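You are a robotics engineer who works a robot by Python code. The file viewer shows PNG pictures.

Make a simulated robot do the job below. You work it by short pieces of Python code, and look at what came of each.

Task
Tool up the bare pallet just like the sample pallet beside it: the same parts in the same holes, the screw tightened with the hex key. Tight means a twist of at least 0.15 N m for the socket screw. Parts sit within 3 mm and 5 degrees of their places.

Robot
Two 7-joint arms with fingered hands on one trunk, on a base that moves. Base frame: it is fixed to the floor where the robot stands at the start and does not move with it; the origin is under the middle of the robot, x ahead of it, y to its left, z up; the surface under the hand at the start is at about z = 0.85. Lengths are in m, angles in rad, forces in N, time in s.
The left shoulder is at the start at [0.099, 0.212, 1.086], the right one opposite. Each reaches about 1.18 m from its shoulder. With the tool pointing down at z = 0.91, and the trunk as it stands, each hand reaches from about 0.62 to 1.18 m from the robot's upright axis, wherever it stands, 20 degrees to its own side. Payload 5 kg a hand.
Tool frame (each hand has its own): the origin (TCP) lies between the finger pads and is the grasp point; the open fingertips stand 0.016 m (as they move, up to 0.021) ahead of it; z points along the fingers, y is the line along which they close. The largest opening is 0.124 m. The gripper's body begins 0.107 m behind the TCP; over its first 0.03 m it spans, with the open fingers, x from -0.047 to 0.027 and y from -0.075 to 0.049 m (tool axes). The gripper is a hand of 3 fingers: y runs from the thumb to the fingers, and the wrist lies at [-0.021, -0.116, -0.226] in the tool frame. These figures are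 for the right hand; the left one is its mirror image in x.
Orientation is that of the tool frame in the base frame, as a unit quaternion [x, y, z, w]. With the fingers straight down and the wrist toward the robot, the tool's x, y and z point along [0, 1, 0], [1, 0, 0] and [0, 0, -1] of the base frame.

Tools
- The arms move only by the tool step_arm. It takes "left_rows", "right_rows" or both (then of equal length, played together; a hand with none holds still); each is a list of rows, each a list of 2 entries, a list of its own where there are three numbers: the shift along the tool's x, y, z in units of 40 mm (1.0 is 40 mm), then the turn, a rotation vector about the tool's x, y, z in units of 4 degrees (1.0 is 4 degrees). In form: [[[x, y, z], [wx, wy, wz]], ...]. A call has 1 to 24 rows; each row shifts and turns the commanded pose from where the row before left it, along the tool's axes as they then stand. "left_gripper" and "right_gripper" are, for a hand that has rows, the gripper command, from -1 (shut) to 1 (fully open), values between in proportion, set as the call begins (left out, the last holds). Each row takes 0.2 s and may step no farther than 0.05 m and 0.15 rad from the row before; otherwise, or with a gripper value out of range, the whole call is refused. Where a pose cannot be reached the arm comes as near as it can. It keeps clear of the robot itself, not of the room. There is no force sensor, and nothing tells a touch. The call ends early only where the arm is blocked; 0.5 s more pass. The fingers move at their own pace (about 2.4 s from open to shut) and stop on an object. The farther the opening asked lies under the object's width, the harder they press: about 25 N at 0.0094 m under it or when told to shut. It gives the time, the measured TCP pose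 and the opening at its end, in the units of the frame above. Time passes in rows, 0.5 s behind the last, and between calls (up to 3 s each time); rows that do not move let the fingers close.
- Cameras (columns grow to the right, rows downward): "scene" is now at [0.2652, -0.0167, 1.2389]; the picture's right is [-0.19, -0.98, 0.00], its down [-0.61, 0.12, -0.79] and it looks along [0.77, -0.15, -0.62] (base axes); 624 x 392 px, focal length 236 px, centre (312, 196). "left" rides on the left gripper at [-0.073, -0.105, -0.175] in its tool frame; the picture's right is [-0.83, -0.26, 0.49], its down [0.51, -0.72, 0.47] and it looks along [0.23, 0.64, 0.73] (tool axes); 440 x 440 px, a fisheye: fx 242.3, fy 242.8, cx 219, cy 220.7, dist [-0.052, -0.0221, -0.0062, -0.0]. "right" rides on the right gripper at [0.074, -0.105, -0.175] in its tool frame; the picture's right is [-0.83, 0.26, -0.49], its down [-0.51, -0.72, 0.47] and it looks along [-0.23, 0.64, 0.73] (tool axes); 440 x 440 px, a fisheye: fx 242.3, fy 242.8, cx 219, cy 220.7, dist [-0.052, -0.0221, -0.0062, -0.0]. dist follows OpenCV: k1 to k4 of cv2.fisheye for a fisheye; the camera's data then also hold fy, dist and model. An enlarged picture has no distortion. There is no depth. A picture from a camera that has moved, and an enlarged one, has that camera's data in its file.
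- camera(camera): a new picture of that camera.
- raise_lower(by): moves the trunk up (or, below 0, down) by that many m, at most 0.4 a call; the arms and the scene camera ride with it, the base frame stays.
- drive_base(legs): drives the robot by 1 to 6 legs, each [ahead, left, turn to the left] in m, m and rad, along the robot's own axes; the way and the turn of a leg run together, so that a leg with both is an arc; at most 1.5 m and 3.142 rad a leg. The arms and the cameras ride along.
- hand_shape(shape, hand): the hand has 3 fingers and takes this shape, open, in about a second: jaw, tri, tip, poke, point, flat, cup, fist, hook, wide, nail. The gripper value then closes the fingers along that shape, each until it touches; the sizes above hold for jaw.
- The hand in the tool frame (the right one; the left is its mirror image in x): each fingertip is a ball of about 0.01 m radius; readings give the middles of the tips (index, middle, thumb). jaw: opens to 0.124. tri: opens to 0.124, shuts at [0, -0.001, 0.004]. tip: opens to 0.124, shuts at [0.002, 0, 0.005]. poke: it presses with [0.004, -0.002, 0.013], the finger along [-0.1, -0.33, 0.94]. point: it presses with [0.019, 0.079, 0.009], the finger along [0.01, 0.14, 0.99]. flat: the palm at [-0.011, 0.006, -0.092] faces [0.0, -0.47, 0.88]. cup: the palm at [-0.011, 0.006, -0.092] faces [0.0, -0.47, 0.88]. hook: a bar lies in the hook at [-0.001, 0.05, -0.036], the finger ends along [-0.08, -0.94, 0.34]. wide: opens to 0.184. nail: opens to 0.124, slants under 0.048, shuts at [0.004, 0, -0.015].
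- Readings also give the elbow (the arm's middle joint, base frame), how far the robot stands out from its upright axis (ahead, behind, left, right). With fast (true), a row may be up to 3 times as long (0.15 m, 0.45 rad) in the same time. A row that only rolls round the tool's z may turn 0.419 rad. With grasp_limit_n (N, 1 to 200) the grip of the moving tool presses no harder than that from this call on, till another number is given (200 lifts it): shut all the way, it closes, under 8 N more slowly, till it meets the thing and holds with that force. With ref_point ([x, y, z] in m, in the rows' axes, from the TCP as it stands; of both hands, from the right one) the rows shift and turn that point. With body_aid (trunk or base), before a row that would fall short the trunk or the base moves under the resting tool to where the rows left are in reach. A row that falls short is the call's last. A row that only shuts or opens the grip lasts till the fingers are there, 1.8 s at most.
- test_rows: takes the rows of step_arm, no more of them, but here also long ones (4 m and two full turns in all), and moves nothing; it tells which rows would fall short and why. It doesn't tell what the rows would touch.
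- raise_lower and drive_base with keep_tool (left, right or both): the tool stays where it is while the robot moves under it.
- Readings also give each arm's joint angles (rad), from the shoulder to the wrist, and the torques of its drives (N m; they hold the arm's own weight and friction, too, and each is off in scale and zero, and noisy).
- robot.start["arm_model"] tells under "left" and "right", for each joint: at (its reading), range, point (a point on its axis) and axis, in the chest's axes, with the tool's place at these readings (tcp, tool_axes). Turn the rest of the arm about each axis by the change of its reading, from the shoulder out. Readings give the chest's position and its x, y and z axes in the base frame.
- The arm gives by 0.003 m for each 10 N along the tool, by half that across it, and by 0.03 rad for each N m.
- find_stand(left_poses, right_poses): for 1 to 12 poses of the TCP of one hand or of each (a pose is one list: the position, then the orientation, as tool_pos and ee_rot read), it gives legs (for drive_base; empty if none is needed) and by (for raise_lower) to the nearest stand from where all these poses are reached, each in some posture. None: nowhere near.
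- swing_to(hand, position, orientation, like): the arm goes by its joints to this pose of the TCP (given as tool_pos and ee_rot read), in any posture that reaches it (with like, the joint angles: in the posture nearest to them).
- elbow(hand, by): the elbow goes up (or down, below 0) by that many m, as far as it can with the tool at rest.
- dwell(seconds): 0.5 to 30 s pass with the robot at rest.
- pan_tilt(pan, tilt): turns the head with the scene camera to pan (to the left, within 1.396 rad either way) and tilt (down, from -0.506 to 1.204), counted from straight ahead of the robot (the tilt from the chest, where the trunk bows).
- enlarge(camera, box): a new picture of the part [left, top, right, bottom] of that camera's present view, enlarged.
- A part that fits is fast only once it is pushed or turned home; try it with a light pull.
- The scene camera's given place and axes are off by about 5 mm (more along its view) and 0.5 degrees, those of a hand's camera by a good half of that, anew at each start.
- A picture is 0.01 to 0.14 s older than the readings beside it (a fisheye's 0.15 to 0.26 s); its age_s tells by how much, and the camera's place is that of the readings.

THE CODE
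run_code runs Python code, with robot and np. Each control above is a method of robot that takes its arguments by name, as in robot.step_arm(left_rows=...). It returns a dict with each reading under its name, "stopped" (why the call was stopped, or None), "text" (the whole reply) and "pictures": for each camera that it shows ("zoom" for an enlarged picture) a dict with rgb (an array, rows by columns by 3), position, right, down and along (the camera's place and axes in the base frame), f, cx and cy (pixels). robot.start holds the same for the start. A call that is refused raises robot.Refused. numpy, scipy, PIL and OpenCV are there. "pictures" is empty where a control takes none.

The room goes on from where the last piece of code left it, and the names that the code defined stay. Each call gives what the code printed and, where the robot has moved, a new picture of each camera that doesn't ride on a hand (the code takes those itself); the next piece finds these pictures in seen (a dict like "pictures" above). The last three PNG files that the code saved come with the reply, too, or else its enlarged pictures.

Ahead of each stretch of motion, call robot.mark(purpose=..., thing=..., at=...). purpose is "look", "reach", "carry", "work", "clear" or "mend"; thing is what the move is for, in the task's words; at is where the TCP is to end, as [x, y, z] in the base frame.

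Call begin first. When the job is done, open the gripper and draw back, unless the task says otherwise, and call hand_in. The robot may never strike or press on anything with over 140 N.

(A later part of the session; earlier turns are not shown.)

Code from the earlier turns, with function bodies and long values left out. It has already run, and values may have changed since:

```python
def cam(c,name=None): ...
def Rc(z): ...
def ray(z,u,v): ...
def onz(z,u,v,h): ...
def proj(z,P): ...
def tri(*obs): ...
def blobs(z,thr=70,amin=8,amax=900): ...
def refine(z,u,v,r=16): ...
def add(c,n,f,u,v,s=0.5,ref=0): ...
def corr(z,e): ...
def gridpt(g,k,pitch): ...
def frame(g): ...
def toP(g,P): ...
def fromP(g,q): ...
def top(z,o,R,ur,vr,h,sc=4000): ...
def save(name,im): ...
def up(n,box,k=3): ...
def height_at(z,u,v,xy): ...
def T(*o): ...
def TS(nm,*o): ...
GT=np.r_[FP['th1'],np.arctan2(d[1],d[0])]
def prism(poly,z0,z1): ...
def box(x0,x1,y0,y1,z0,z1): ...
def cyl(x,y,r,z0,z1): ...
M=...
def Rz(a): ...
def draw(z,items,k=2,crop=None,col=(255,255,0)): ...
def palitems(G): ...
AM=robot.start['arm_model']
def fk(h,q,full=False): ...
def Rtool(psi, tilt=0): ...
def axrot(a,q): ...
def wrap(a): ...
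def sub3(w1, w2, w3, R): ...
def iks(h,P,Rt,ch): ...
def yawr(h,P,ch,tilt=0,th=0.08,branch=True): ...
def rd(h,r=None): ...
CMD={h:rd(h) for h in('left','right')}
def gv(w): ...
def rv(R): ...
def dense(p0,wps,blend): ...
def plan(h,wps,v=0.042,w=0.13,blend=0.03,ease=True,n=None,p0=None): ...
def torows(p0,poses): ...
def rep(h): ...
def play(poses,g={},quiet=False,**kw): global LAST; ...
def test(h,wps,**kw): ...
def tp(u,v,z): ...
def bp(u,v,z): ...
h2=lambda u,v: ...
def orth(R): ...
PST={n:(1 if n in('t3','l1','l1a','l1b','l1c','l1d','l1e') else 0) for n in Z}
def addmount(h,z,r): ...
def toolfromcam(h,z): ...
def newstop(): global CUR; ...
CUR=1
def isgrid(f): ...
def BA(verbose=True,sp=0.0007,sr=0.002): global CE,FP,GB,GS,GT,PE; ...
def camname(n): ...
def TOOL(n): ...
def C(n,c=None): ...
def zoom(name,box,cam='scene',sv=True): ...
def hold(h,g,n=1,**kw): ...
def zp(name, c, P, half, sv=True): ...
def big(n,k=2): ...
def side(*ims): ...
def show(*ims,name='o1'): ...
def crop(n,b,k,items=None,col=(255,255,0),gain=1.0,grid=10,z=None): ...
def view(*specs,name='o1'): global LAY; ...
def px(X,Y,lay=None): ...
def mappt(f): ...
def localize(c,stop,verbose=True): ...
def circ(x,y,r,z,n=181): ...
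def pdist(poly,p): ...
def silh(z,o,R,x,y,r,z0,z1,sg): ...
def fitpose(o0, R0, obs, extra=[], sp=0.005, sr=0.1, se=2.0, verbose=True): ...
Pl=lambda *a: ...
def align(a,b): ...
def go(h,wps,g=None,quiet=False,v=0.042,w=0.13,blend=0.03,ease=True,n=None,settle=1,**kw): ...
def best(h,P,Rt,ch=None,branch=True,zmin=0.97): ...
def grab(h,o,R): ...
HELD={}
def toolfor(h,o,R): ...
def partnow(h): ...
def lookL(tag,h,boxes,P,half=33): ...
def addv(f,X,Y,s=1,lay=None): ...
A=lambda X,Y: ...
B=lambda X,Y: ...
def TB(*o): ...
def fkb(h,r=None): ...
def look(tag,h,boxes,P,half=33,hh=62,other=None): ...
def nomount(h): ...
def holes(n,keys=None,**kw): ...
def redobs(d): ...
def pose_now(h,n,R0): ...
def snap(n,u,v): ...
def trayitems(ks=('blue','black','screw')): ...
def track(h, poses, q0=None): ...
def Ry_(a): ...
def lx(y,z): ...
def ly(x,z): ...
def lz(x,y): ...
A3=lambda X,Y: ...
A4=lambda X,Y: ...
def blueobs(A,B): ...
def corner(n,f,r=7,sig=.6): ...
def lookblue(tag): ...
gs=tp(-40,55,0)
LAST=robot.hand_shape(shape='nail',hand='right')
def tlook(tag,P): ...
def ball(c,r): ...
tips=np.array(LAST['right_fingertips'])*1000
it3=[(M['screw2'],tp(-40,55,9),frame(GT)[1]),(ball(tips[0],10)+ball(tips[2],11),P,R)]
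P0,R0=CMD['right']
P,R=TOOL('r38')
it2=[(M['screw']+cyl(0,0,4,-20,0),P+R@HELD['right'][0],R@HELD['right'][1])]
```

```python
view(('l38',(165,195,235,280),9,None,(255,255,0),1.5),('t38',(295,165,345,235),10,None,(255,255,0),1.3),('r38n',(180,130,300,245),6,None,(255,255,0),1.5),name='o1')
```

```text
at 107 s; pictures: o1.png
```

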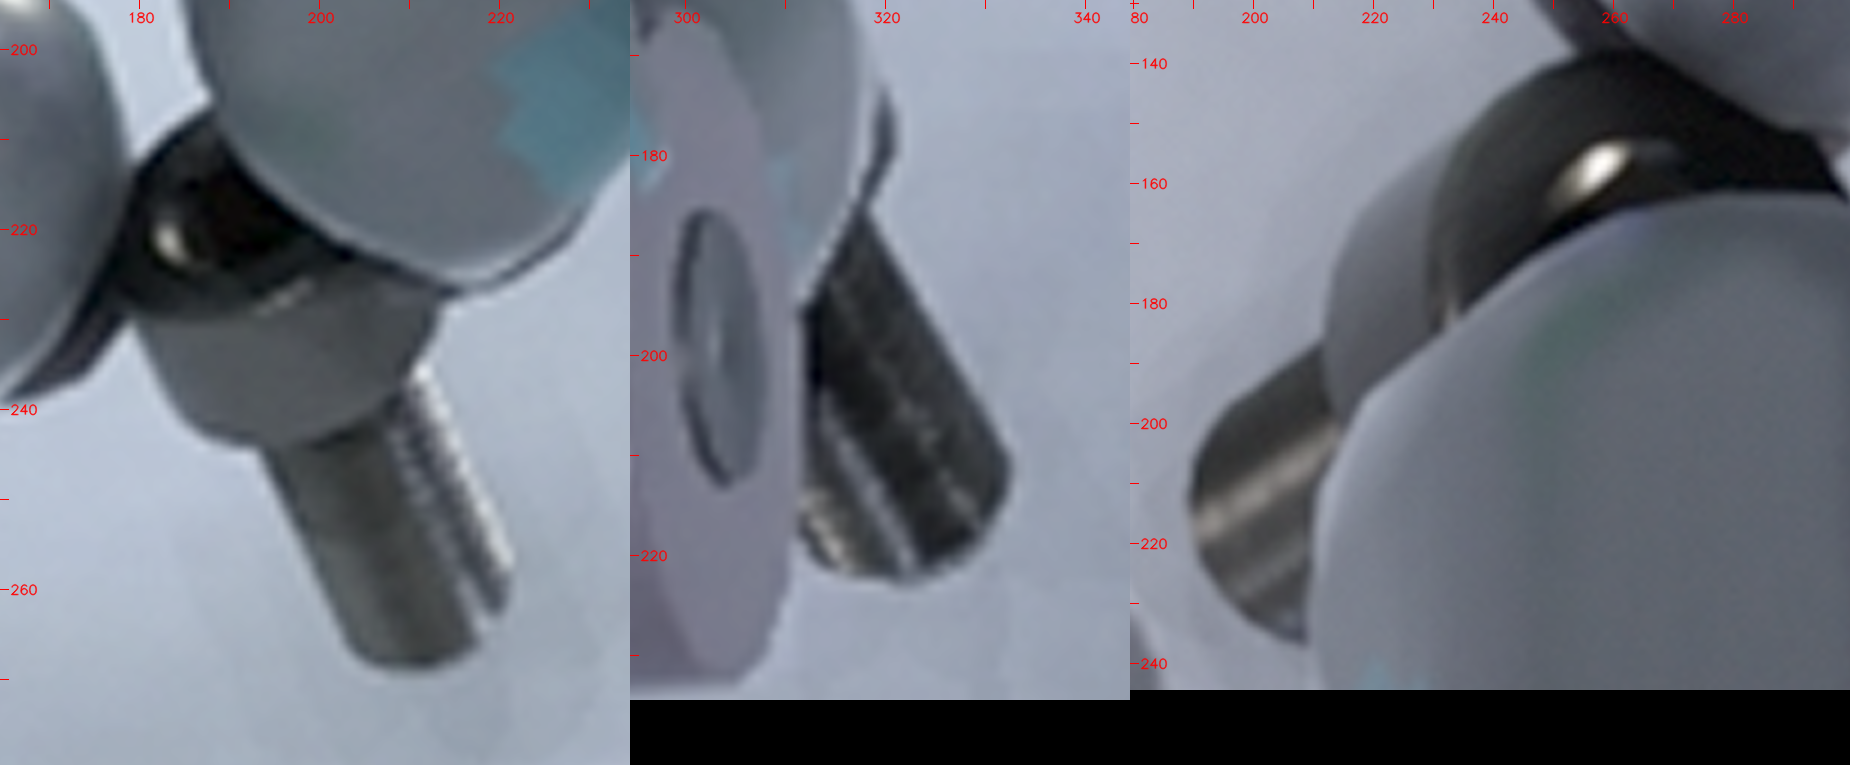

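```python
def silboth(pts,o,R,r,z0,z1):
    out=[]
    for p in pts:
        z=C(p[0]);d=[abs(pdist(proj(z,o+silh(z,o,R,0,0,r,z0,z1,sg)@R.T/1000),np.array(p[1:]))) for sg in(1,-1)]
        out.append((('s',0,0,r,z0,z1,(1,-1)[int(np.argmin(d))]),[p]))
    return out
P,R=TOOL('r38');o0,R0_=P+R@HELD['right'][0],R@HELD['right'][1]
obs=silboth(Pl((265,465),(300,545),(338,630),(440,390),(475,465),(508,545),(880,230),(940,330),(995,425),(1310,350),(1240,397)),o0,R0_,4,-16,0)
obs+=silboth(Pl((140,335),(165,390),(1445,147),(1400,172)),o0,R0_,6.5,0,8)
obs+=[(lambda e:('c',0,0,4,-e[0]),Pl((365,662),(410,673),(455,660),(495,625),(513,575),(830,570),(880,582),(930,580),(980,548),(1008,490),(1200,440),(1189,490),(1205,560),(1245,615),(1295,641))),
 (('c',0,0,6.5,0),Pl((190,428),(240,447),(310,441),(380,410),(425,350),(1350,220),(1325,290),(1324,370))),
 (('c',0,0,6.2,8),Pl((200,108),(160,142),(1560,60),(1500,95),(1835,175)))]
o,Rsc,ex=fitpose(o0,R0_,obs,extra=[16])
print('axis',Rsc[:,2],'in tool',R.T@Rsc[:,2],'o in tool',((o-P)@R*1000).round(1))
L=ex[0];M['screw2']=M['screw']+cyl(0,0,4,-L,0)
it2=[(M['screw2'],o,Rsc)]
view(('l38',(165,195,235,280),9,it2,(255,255,0),1.5),('t38',(285,155,345,235),9,it2,(255,255,0),1.3),('r38n',(180,130,300,245),6,it2,(255,255,0),1.5),name='o1')
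```

```text
fit o [0.693  0.1247 0.9067] d mm [-1.3  1.2  2.1] rot deg [-6.6 -7.5 -1.4] ex [18.1] sd [0.14 0.13 0.25] [0.6 0.6 6. ] 
 res [-0.5 -0.3 -0.1 -0.8 -1.  -0.7  0.4  0.3  0.5 -0.1  0.5 -0.7 -0.6 -1.7 -0.4  0.2 -0.3 -0.5 -0.5 -0.4  0.1 -0.2 -1.1 -0.7  0.7 -0.6  0.2  1.3  1.4
  1.6  0.2  0.1 -0.1 -0.7  0.1 -0.5  0.1  0.7  0.3  0.8 -1.6 -1.6 -0.3]
axis [-0.1285  0.1147  0.985 ] in tool [ 0.0931 -0.1462 -0.9849] o in tool [ 5.2 -1.3 -0.6]
at 107 s; pictures: o1.png
```

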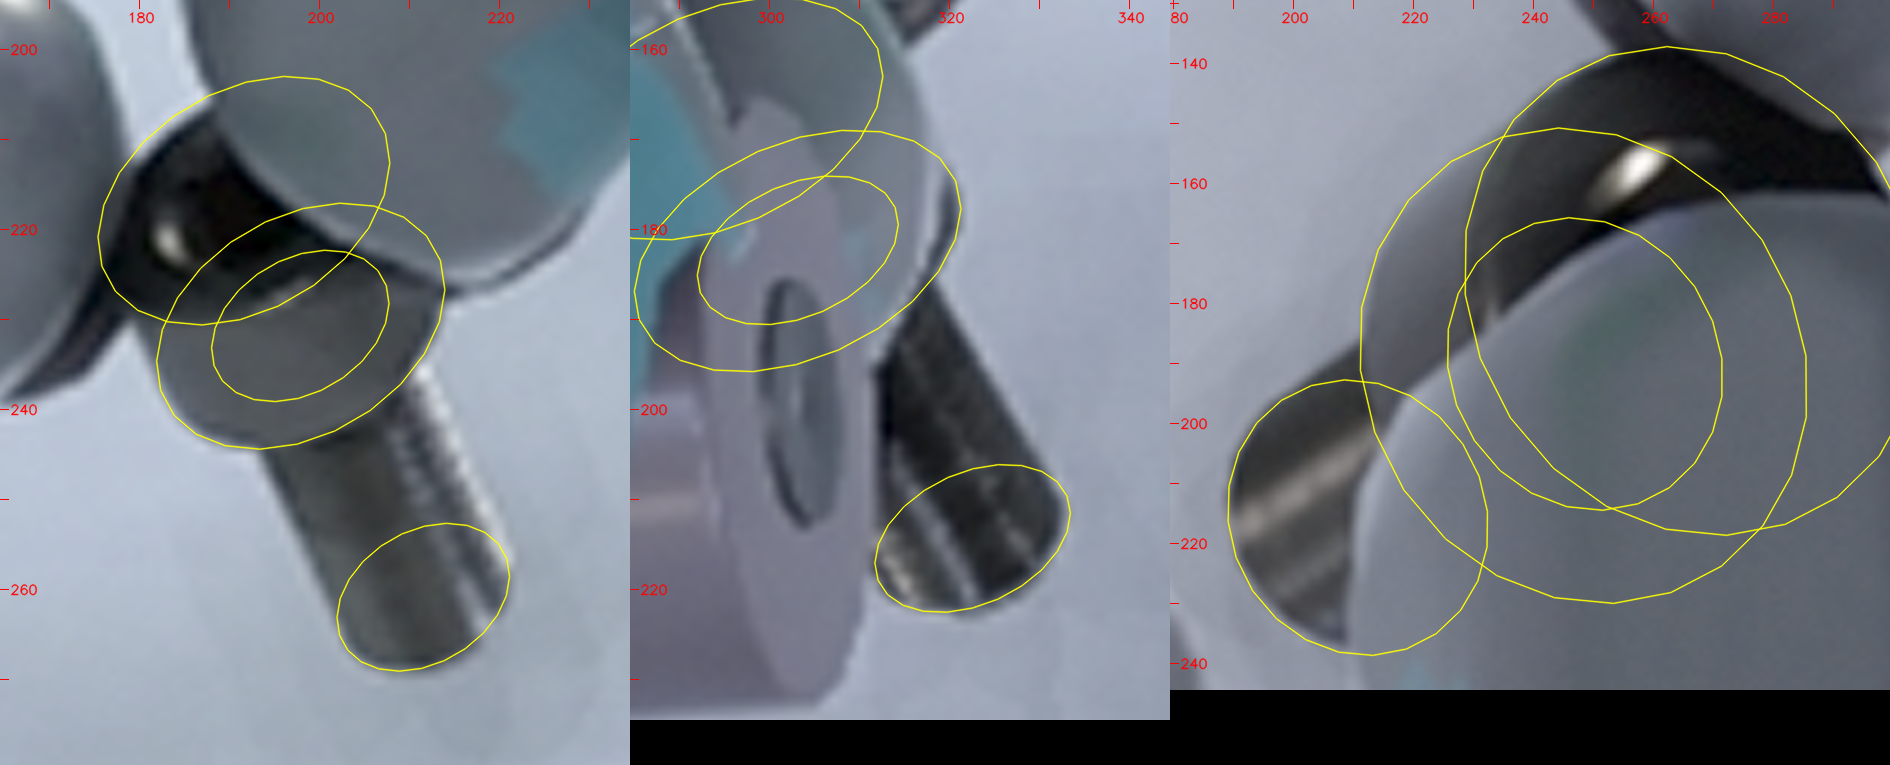

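```python
CMD['right']=TOOL('r38');grab('right',o,Rsc);L=18.
Rup=align(Rsc[:,2],np.array([0,0,1.]))@Rsc
for dpsi in(15,22,28):
    Rd=Rz(np.radians(dpsi))@Rup
    Ph,Rh_=toolfor('right',bp(80,120,12+L+7),Rd)
    P0,R0=CMD['right']
    wps=[(P0+[0,-.02,.04],R0),(Ph+[0,.03,.035],Rh_),(Ph,Rh_)]
    ps=plan('right',wps,v=.036,blend=.03);tr=track('right',ps)
    print(dpsi,len(ps),Ph,tr[-1],min(t[1] for t in tr))
print(Rh_)
```

```text
15 15 [ 0.6772 -0.3007  0.9134] (array([ 2.66,  1.24, -1.96,  2.09, -1.71,  1.12, -2.32]), np.float64(0.31), array([ 0.28, -0.65,  1.16])) 0.22
22 15 [ 0.6778 -0.3005  0.9134] (array([ 2.64,  1.24, -1.94,  2.07, -1.64,  1.09, -2.48]), np.float64(0.32), array([ 0.28, -0.65,  1.16])) 0.23
28 15 [ 0.6783 -0.3002  0.9134] (array([ 2.63,  1.24, -1.92,  2.05, -1.58,  1.07, -2.62]), np.float64(0.34), array([ 0.28, -0.65,  1.15])) 0.25
[[-0.3208  0.932  -0.1686]
 [ 0.9426  0.3316  0.0398]
 [ 0.0931 -0.1462 -0.9849]]
at 107 s; pictures: none, as the robot has not moved
```

```python
Rd=Rz(np.radians(30))@Rup
Ph,Rh_=toolfor('right',bp(80,120,12+L+7),Rd)
P0,R0=CMD['right']
robot.mark(purpose='carry',thing='socket screw',at=Ph.tolist())
go('right',[(P0+[0,-.02,.04],R0),(Ph+[0,.03,.035],Rh_),(Ph,Rh_)],v=.034,blend=.03,settle=3)
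cam('right','r39f');PST['r39f']=CUR
view(('r39f',(0,0,440,440),2),name='o2')
```

```text
right t 111.1 pos [ 0.68   -0.3008  0.912 ] err mm [ 1.6 -0.7 -1.4] rot err deg [ 0.16  0.03 -0.18] w 0.0043 stop None
  tips [[0.0054, 0.011, -0.0151], [-0.0117, -0.0027, -0.0686], [0.0024, -0.0148, -0.016]] q [2.532, 1.244, -1.831, 2.03, -1.58, 1.082, -2.674] tau [27.78, -8.52, 17.48, -0.64, -0.03, -1.01, 0.15] elb [0.2788, -0.6553, 1.1421] chest [0.0824, 0.0003, 1.1018]
at 111 s; pictures: scene, r39f.png, o2.png
```

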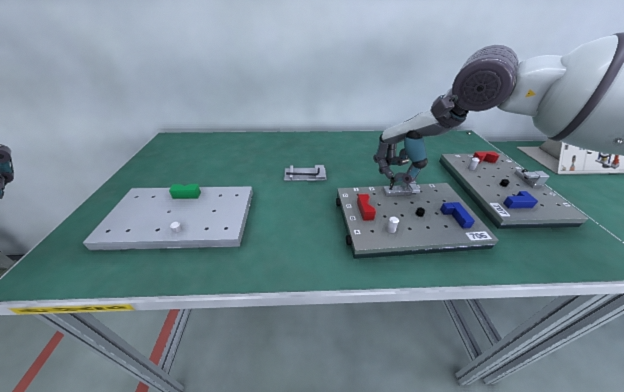

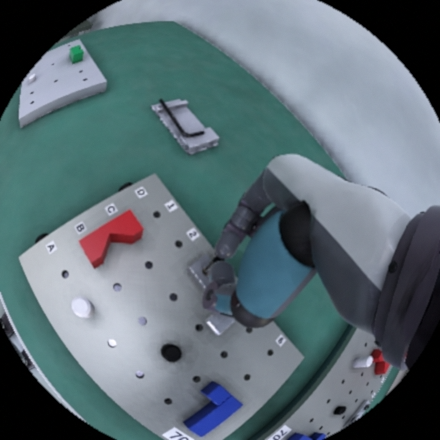

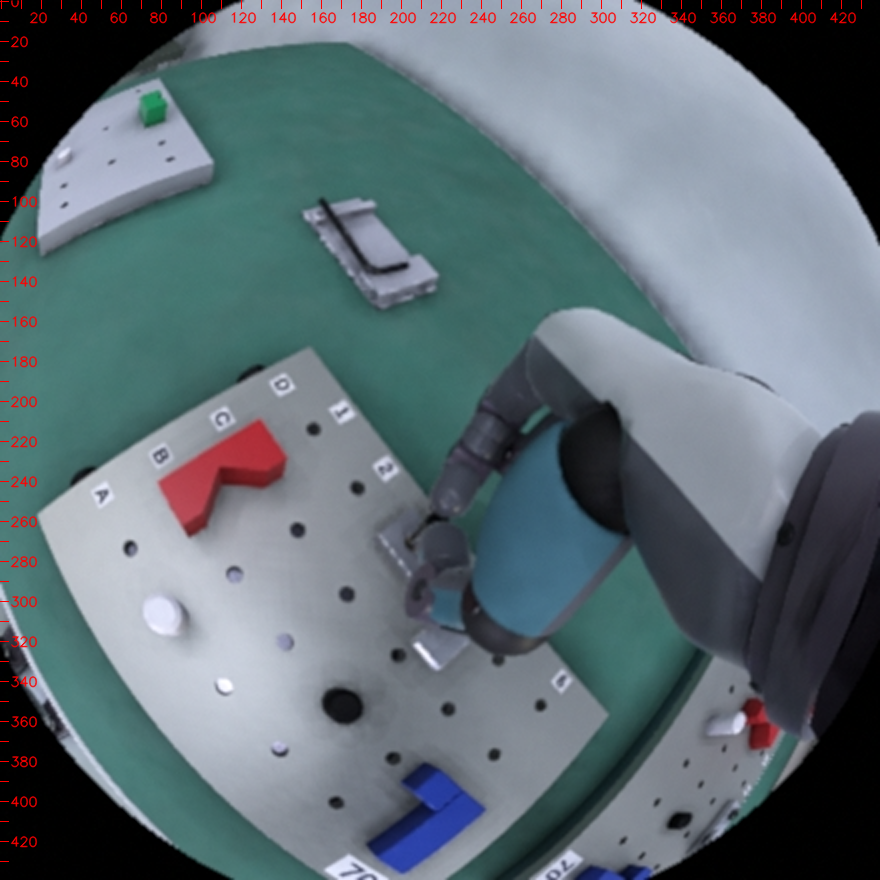

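```python
look('39','right',[(50,190,270,410)],bp(80,120,20),other='left')
zp('r39n','right',bp(80,120,24),37,False)
o,Rsc=pose_now('right','r39',Rd)
hole=[(cyl(0,0,4.5,12,12.01),bp(80,120,0),np.eye(3))]
it2=[(M['screw2'],o,Rsc)]+hole
view(('t39',(250,120,380,260),6,it2,(255,255,0),1.3),('r39n',(130,130,300,300),5,it2,(255,255,0),1.5),name='o2')
view(('t39',(270,135,360,235),10,None,(255,255,0),1.3),('r39n',(150,150,290,290),7,None,(255,255,0),1.5),name='o1')
```

```text
r39 ['bC3', 'bC4', 'bD1', 'bD2']
r39a ['bA1', 'bA5', 'bB2', 'bB3', 'bB5', 'bC2', 'bC3', 'bC4', 'bC5', 'bC6', 'bD1', 'bD2', 'bD6']
t39 ['bB2', 'bB3', 'bB5', 'bC2', 'bC3', 'bC4', 'bC5', 'bD2', 'bD6']
loc right 44 17 [-0.6  0.7 -0.4 -0.9  0.1 -0.1] rms 0.41 max 1.0
loc scene 44 9 [-0.   0.   0.   0.1  0.  -0. ] rms 0.08 max 0.2
l39 ['bA1', 'bA4', 'bB3', 'bC3', 'bD1', 'bD2']
loc left 44 6 [-0.1 -0.   0.1 -2.2  0.1 -1.1] rms 0.27 max 0.6
tool vs cmd [ 0.6 -0.3 -0.9] [ 0.19  0.03 -0.12]
part [ 80.2 120.7  36.1] rot(u,v,z) [-0.05  0.18 -0.12]
at 111 s; pictures: o2.png, o1.png
```

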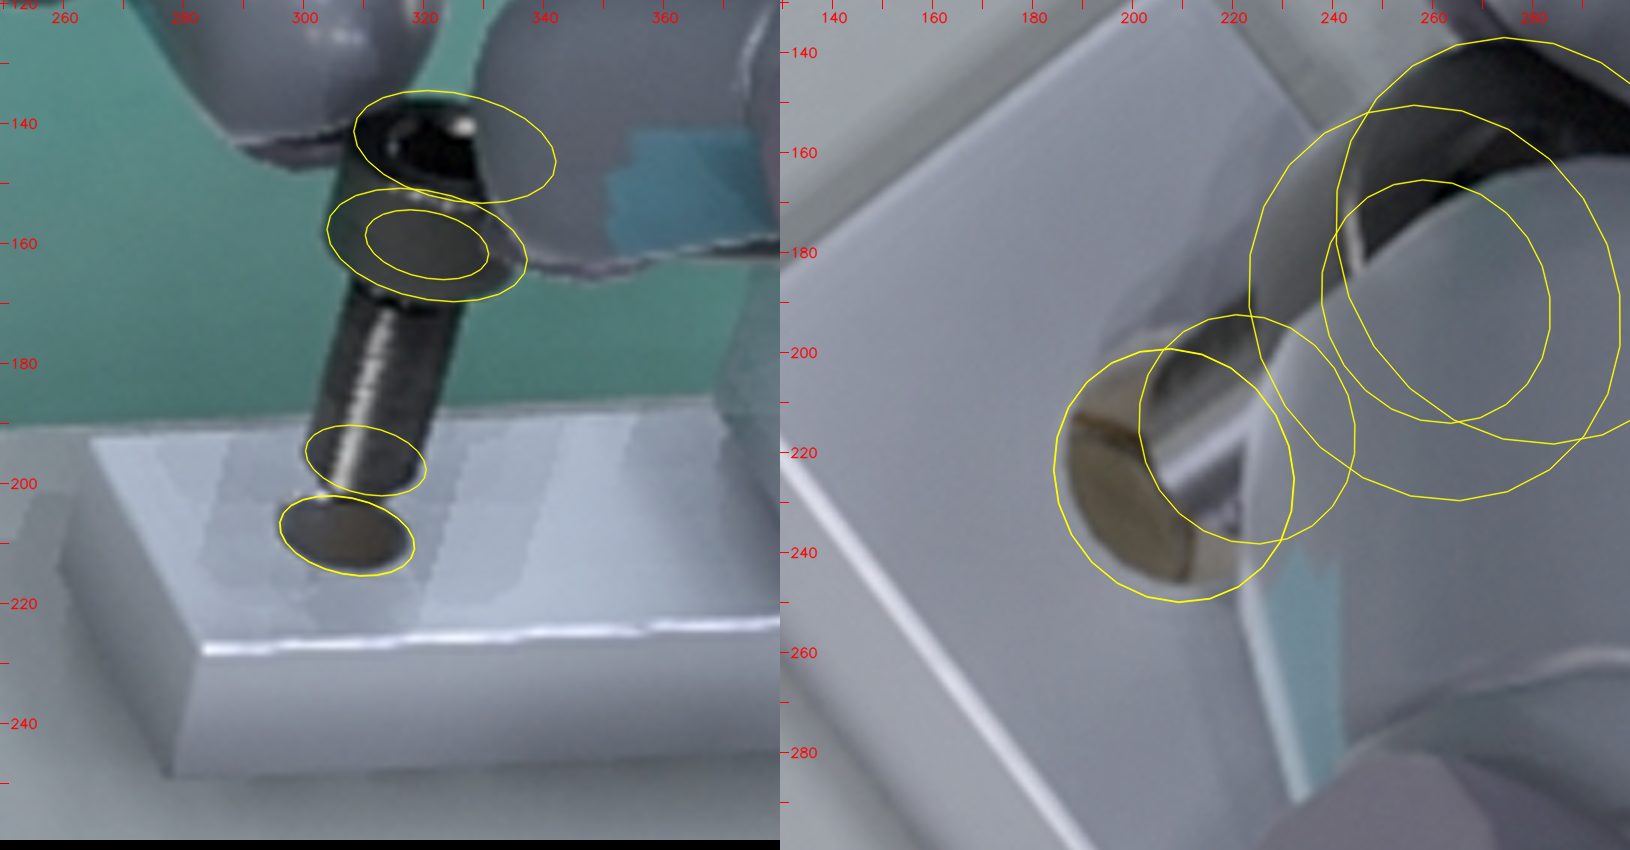

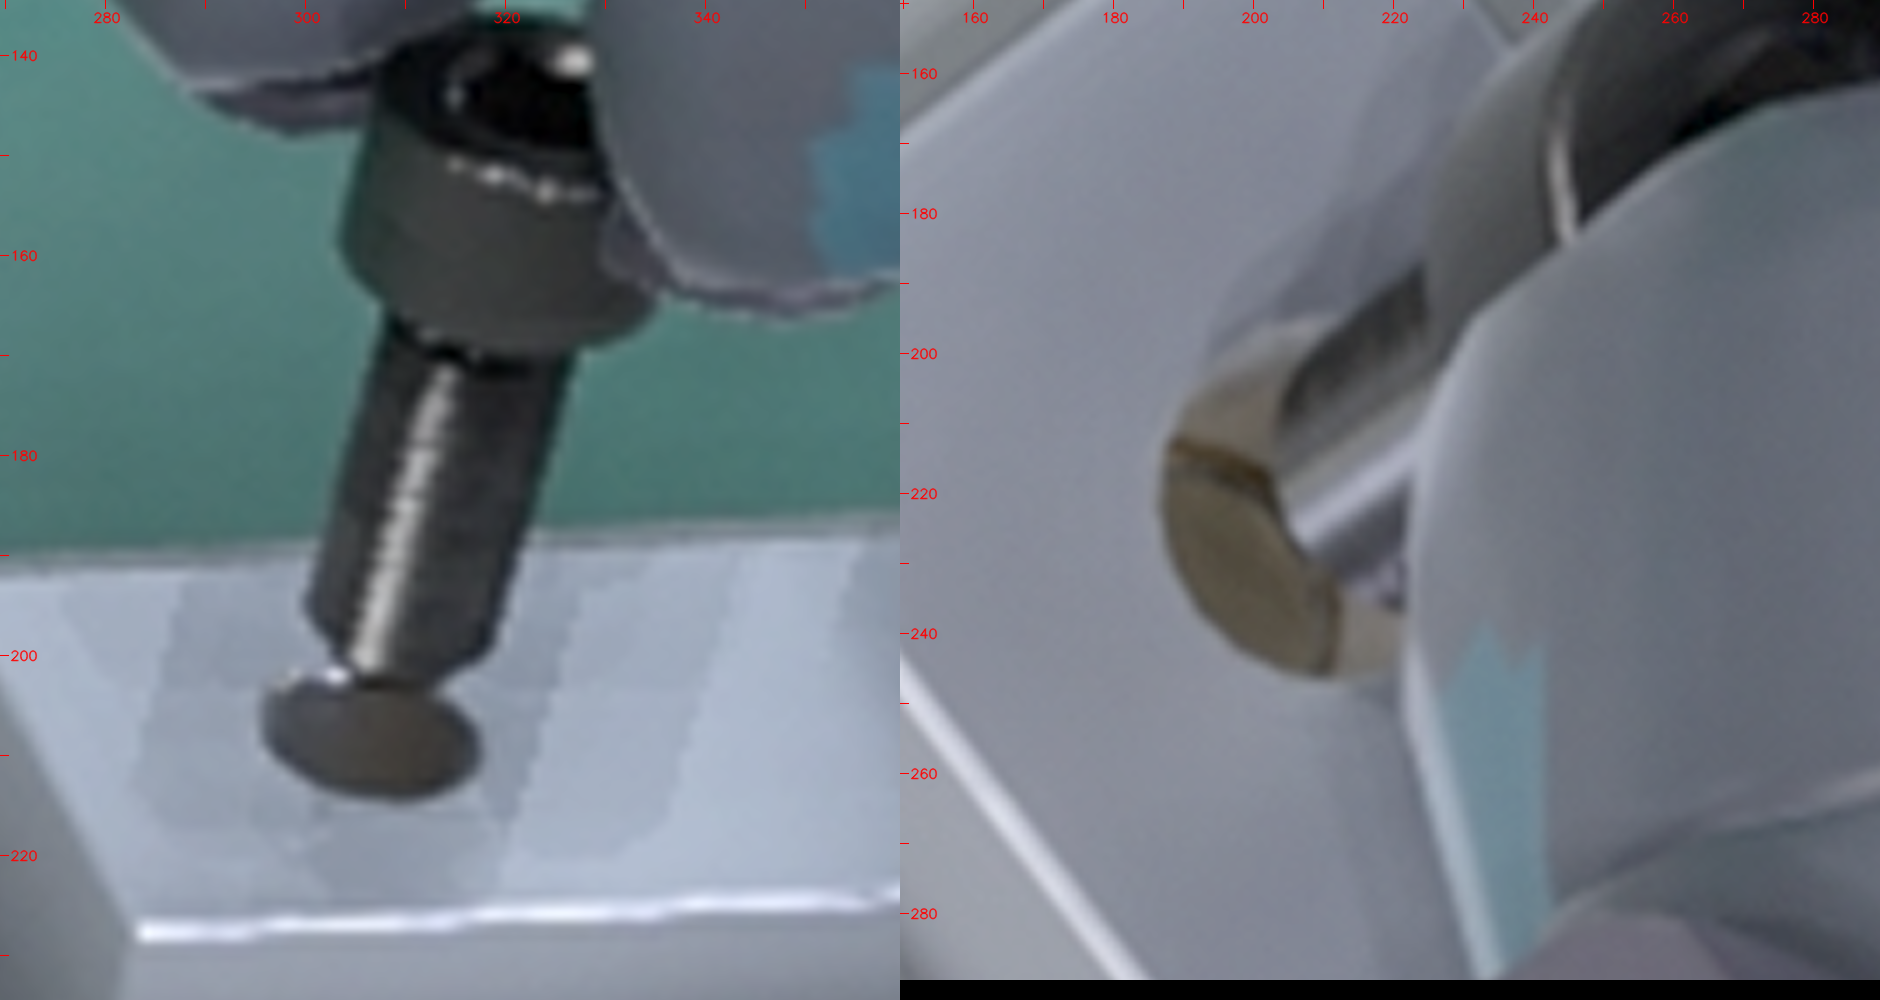

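```python
oh,_,exh=fitpose(bp(80,120,12),np.eye(3),[(lambda e:('c',0,0,e[0],0),Pl((262,715),(275,685),(440,688),(470,715),(482,750),(460,785),(400,802),(330,790),(280,760),(1160,500),(1170,440),(1210,378),(1270,333),(1330,317),(1175,575),(1220,635),(1290,673),(1350,683),(1395,670)))],extra=[4.5],sr=.002)
print('hole',(toP(GB,oh)*1000).round(2))
obs=silboth(Pl((380,325),(345,460),(310,590),(578,360),(540,490),(497,635),(1410,268),(1340,322)),o,Rsc,4,-16,0)+silboth(Pl((370,90),(345,200)),o,Rsc,6.5,0,8)
obs+=[(('c',0,0,6.5,0),Pl((340,245),(365,290),(440,338),(520,352),(600,345),(650,315),(1480,80),(1440,160),(1422,250),(1428,340))),
 (lambda e:('c',0,0,4,-e[0]),Pl((310,620),(490,655),(1295,370),(1275,440),(1290,530),(1340,590),(1400,612)))]
o2,R2,ex=fitpose(o,Rsc,obs,extra=[18],sr=.03)
print('head',(toP(GB,o2)*1000).round(2),'tip',(toP(GB,o2-R2[:,2]*.018)*1000).round(2),R2[:,2])
view(('l39',(120,120,320,320),5,[(M['screw2'],o2,R2)],(255,255,0),1.5),name='o1')
```

```text
fit o [ 0.6762 -0.2957  0.8897] d mm [ 0.8  0.  -0. ] rot deg [-0. -0. -0.] ex [4.5] sd [0.15 0.07 0.21] [0.1 0.1 0.1] 
 res [ 0.6  0.3 -0.4 -0.2  0.1  0.  -0.3 -0.3 -0.1 -0.   0.3  0.8 -0.1 -1.3 -0.5 -0.3  0.2 -0.1  0.4]
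hole [ 79.9  120.75  11.99]
fit o [ 0.6766 -0.2961  0.9135] d mm [ 0.5  0.  -0.4] rot deg [-0.8 -0.1  0.1] ex [18.4] sd [0.13 0.07 0.23] [0.3 0.7 1.7] 
 res [-0.2 -0.2 -0.1  0.5  0.8  1.1 -0.2 -0.1  0.2 -0.1  0.2 -0.  -0.3  0.   0.3  0.7 -0.1  0.6  0.1 -1.1  0.1  0.8  0.1  0.2 -0.5 -0.5  0.4]
head [ 80.18 121.13  35.75] tip [ 80.38 121.17  17.75] [-0.001   0.0115  0.9999]
at 111 s; pictures: o1.png
```

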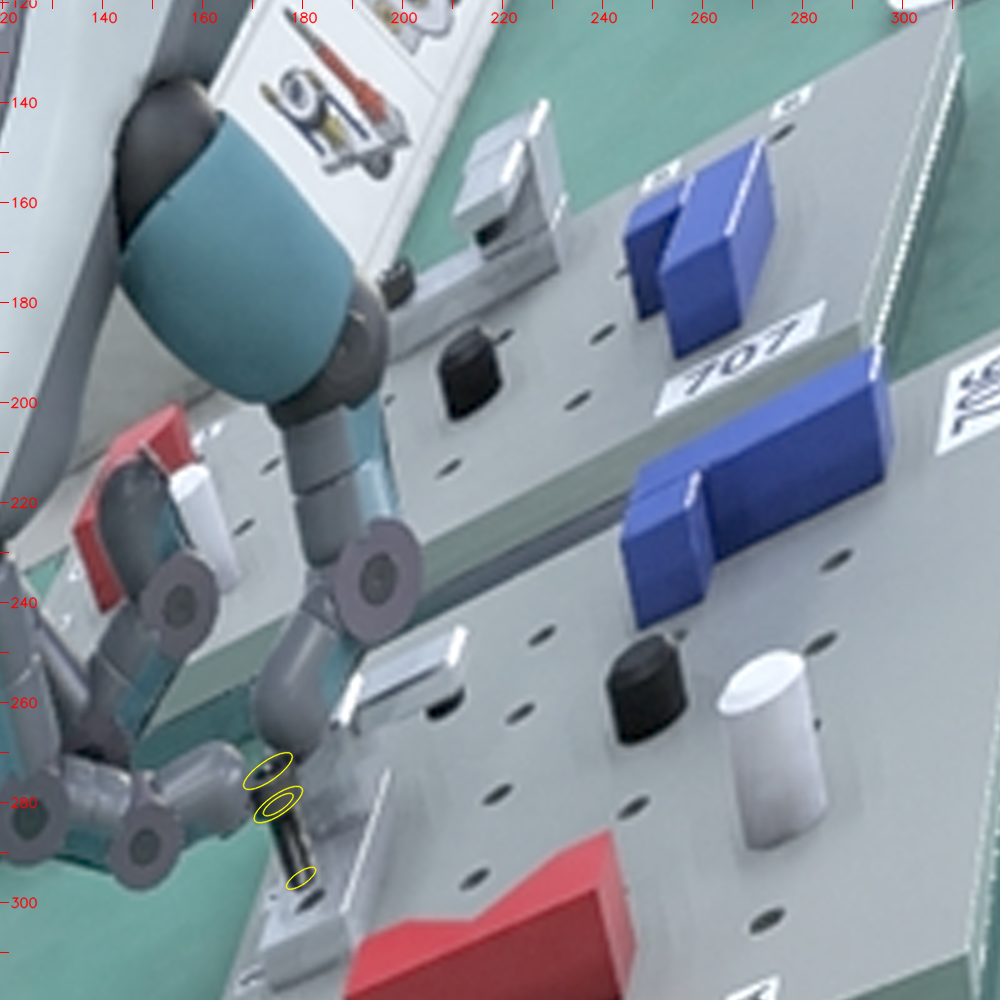

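```python
P,R=TOOL('r38');K,e=T(('l38',264.5,178),('r38n',212,362));kp=(K-P)@R;print(kp*1000,e)
z=C('t38');d=ray(z,303,199);d=np.array(d);print(d)
c0=np.array(z['position']);dd=d if d.ndim==1 else d[-1]
ts=np.linspace(.4,.65,2000);Q=(c0+ts[:,None]*dd/np.linalg.norm(dd)-P)@R;i=np.argmin(np.linalg.norm(Q[:,1:]-kp[1:],axis=1));km=Q[i];print(km*1000)
CMD['right']=TOOL('r39');grab('right',o2,R2)
for dpsi in(0,-10,-20,-60,-75):
    Pq,Rq=toolfor('right',bp(80,120.4,17),Rz(np.radians(dpsi))@align(R2[:,2],np.array([0,0,1.]))@R2)
    print(dpsi,'knuckle',(toP(GB,Pq+Rq@km)*1000).round(1),'index',(toP(GB,Pq+Rq@[-.006,.033,-.022])*1000).round(1))
```

```text
[ 11.9171 -41.1247 -24.5783] [0.0003, 0.0003]
[[ 0.2671 -0.0127  1.2369]
 [ 0.7589  0.2485 -0.602 ]]
[-12.4732 -40.3457 -25.5738]
0 knuckle [114.4  98.   45.5] index [ 74.9 158.8  32.3]
-10 knuckle [110.   92.4  45.5] index [ 81.6 159.1  32.3]
-20 knuckle [104.7  87.6  45.5] index [ 88.3 158.2  32.3]
-60 knuckle [77.8 79.4 45.5] index [110.7 144.   32.3]
-75 knuckle [67.3 81.3 45.5] index [115.8 135.3  32.3]
at 111 s; pictures: none, as the robot has not moved
```

```python
Rv=align(R2[:,2],np.array([0,0,1.]))@R2
w1=toolfor('right',bp(79.9,120.7,32),Rv);w2=toolfor('right',bp(79.9,120.7,26.5),Rv)
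robot.mark(purpose='carry',thing='socket screw',at=w2[0].tolist())
go('right',[w1,w2],v=.003,blend=.001,ease=False,settle=2)
look('40','right',[(50,190,270,410)],bp(80,120,20))
zp('r40n','right',bp(80,120,20),37,False)
o,Rsc=pose_now('right','r40',Rv)
it2=[(M['screw2'],o,Rsc)]
view(('t40',(250,120,380,260),6,it2,(255,255,0),1.3),('r40n',(130,130,300,300),5,it2,(255,255,0),1.5),name='o2')
```

```text
right t 112.4 pos [ 0.6793 -0.3002  0.9041] err mm [ 0.7 -0.1  0.9] rot err deg [-0.07 -0.2   0.04] w 0.0043 stop None
  tips [[0.0054, 0.011, -0.0151], [-0.0117, -0.0027, -0.0686], [0.0024, -0.0148, -0.016]] q [2.517, 1.248, -1.833, 2.033, -1.588, 1.061, -2.674] tau [26.63, -7.94, 17.98, -0.7, -0.03, -1.15, 0.2] elb [0.2767, -0.6542, 1.1411] chest [0.0823, 0.0002, 1.1018]
r40 ['bC3', 'bD1', 'bD2']
r40a ['bA1', 'bA5', 'bB3', 'bB5', 'bC2', 'bC3', 'bC4', 'bC5', 'bC6', 'bD1', 'bD2']
t40 ['bB2', 'bB3', 'bB5', 'bC2', 'bC3', 'bC4', 'bC5', 'bD2', 'bD6']
loc right 45 14 [-0.2 -0.1 -0.9 -0.4 -0.7  0.4] rms 0.28 max 0.6
loc scene 45 9 [-0.  0.  0.  0. -0.  0.] rms 0.1 max 0.3
tool vs cmd [0.6 0.  0.7] [-0.14 -0.13  0.  ]
part [ 79.8 121.3  27.2] rot(u,v,z) [ 0.14 -0.12  0.  ]
at 112 s; pictures: scene, o2.png
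```

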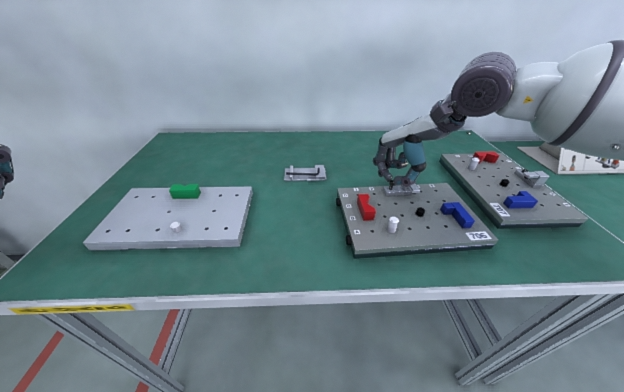

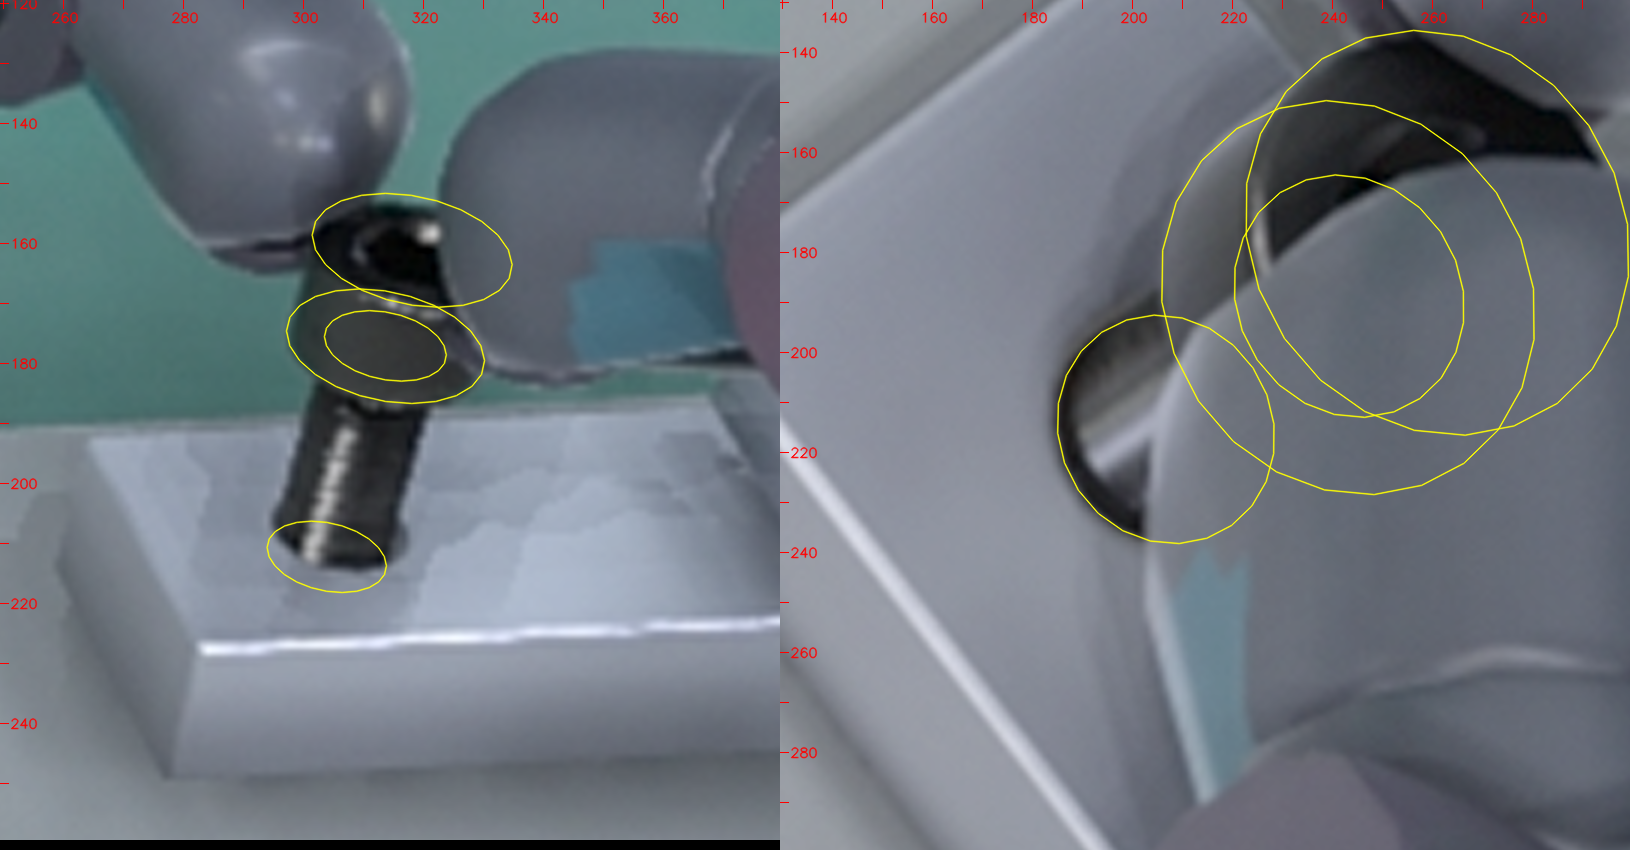

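```python
CMD['right']=TOOL('r40')
seq=[(24.5,-3),(22.5,-9),(20.5,-16),(18.5,-23),(17,-30),(16.2,-37),(15.8,-44),(15.5,-50),(15.4,-54),(15.4,-54),(15.4,-54)]
ps=[toolfor('right',bp(80,120.3,z_),Rz(np.radians(a))@Rv) for z_,a in seq]
print([t[1] for t in track('right',ps)])
robot.mark(purpose='work',thing='socket screw',at=ps[-1][0].tolist())
play({'right':ps});newstop()
look('41','right',[(50,190,270,410)],bp(80,120,20),other='left')
zp('r41n','right',bp(80,120,20),37,False)
o,Rsc=pose_now('right','r41',Rv)
it2=[(M['screw2'],o,Rsc)]
view(('t41',(250,120,380,260),6,it2,(255,255,0),1.3),('r41n',(130,130,300,300),5,it2,(255,255,0),1.5),name='o2')
view(('l41',(120,120,320,320),5,it2,(255,255,0),1.5),name='o1')
```

```text
[np.float64(0.38), np.float64(0.37), np.float64(0.36), np.float64(0.35), np.float64(0.35), np.float64(0.34), np.float64(0.34), np.float64(0.33), np.float64(0.33), np.float64(0.33), np.float64(0.33)]
right t 114.7 pos [ 0.6728 -0.3014  0.8939] err mm [-0.9 -1.1  1.8] rot err deg [ 0.31 -0.19 -0.18] w 0.0043 stop None
  tips [[0.0063, 0.0113, -0.0142], [-0.012, -0.0025, -0.0673], [0.0041, -0.0152, -0.0168]] q [2.539, 1.183, -1.874, 2.185, -1.969, 1.414, -1.492] tau [25.65, -8.68, 15.38, 0.25, -0.11, -0.42, -0.02] elb [0.3012, -0.6424, 1.1497] chest [0.0814, -0.0012, 1.1036]
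r41 ['bC2', 'bD2']
r41a ['bA1', 'bA3', 'bA4', 'bB2', 'bB3', 'bC2', 'bD1', 'bD2']
t41 ['bB2', 'bB3', 'bB5', 'bC2', 'bC3', 'bC4', 'bC5', 'bD2', 'bD6']
loc right 46 10 [-2.2  0.8 -0.7 -0.5  0.5  0.2] rms 0.35 max 0.6
loc scene 46 9 [ 0.  0.  0.  0. -0.  0.] rms 0.1 max 0.2
l41 ['bA1', 'bB3', 'bC3', 'bD1', 'bD2']
loc left 46 5 [-0.1 -0.1  0.1 -1.6 -0.  -0.8] rms 0.17 max 0.3
tool vs cmd [-0.6 -0.1  1.3] [ 0.33 -0.27 -0.13]
part [ 80.1 119.7  16.7] rot(u,v,z) [  0.05   0.44 -54.13]
at 115 s; pictures: scene, o2.png, o1.png
```

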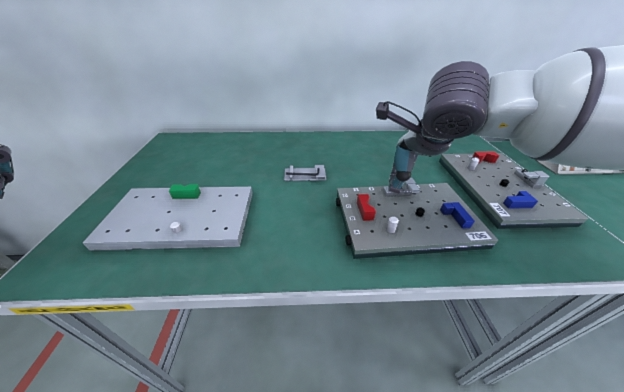

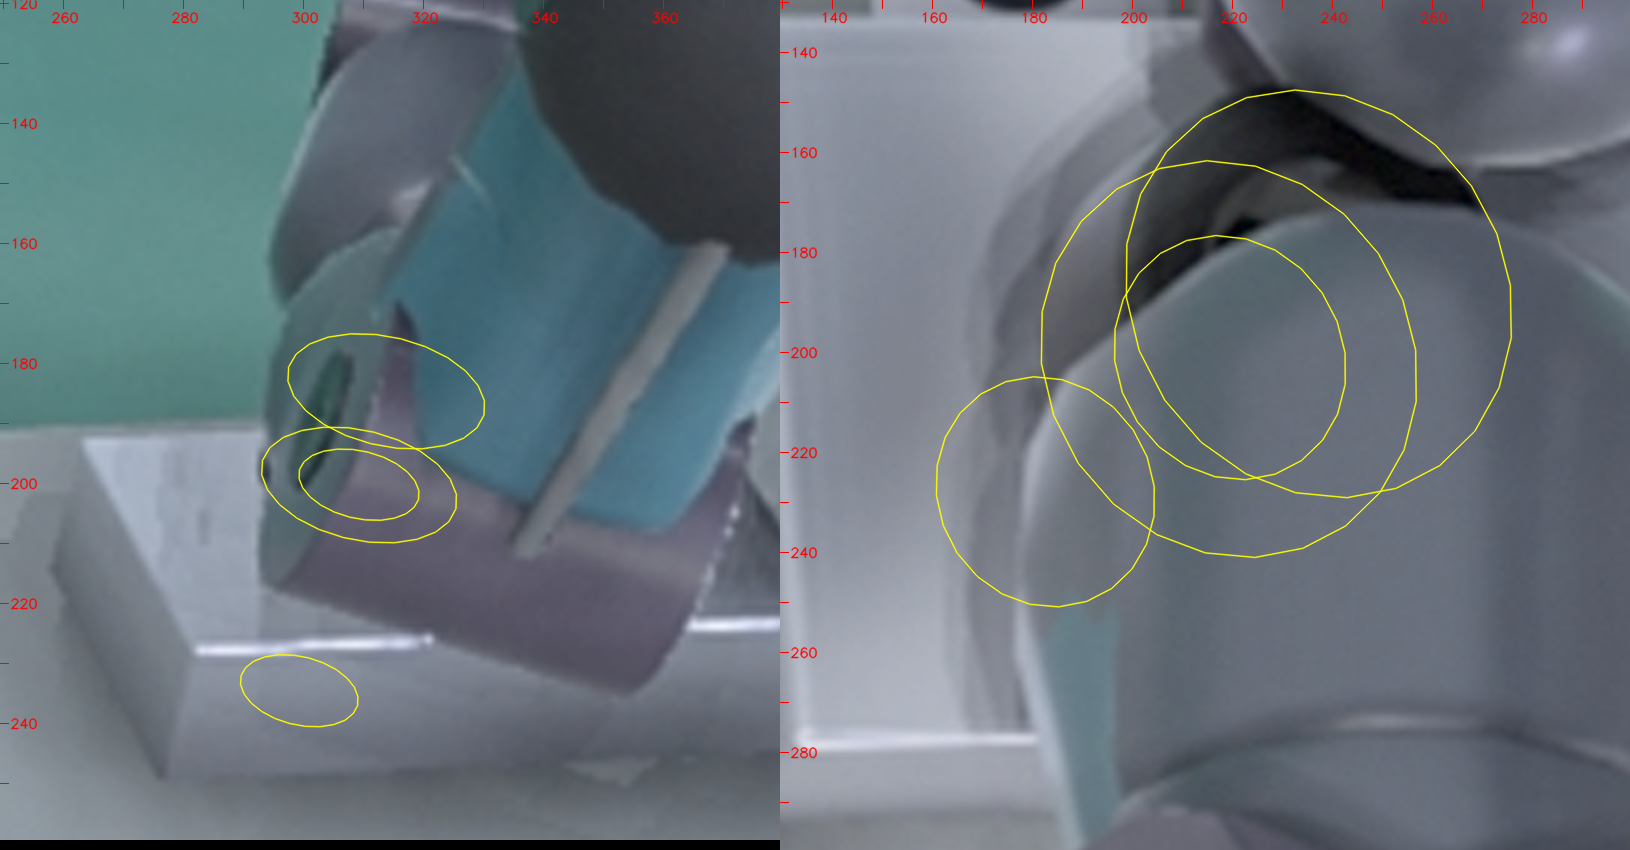

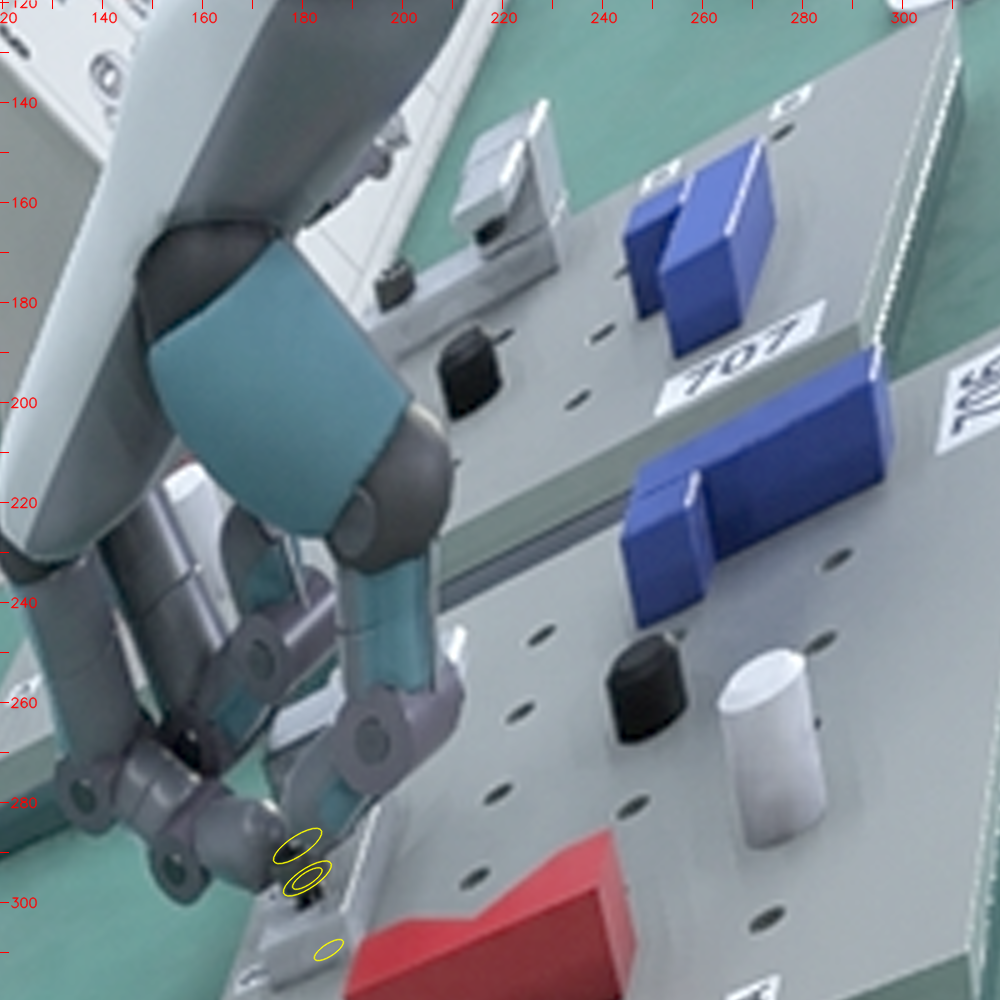

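```python
Kc=np.array([.822,-.105,.866])
zp('t41k','scene',Kc,33,False);zp('l41k','left',Kc,37,False);zp('r41k','right',Kc,45,False)
view(('t41k',(160,100,470,280),6,None,(255,255,0),1.2),name='o1')
view(('l41k',(60,60,380,380),3,None,(255,255,0),1.3),('r41k',(60,60,380,380),3,None,(255,255,0),1.3),name='o2')
print({k:FP[k] for k in FP if k.startswith('k')})
m=AM['right'];Rt=np.array(m['tool_axes']).T
for i in(4,5,6): print(i+1,Rt.T@np.array(m['axis'][i]),Rt.T@(np.array(m['point'][i])-m['tcp']),m['range'][i])
print(m['range'])
```

```text
{'kc1': array([ 0.854 , -0.1709,  0.8629]), 'kc2': array([ 0.858 , -0.1456,  0.8628]), 'kc3': array([ 0.8142, -0.0473,  0.852 ]), 'kdot': array([ 0.814 , -0.1004,  0.8695])}
5 [ 0.5927  0.39   -0.7047] [-0.1993 -0.2329 -0.0138] [-2.86234, 2.86234]
6 [ 0.7787 -0.5011  0.3776] [-0.0213 -0.1157 -0.2255] [-2.00713, 2.00713]
7 [-0.      0.6019  0.7987] [-0.0214 -0.0827 -0.1816] [-3.00197, 3.00197]
[[-1.15192, 2.96706], [-0.40143, 2.56563], [-2.56563, 2.56563], [0.03491, 2.51327], [-2.86234, 2.86234], [-2.00713, 2.00713], [-3.00197, 3.00197]]
at 115 s; pictures: o1.png, o2.png
```

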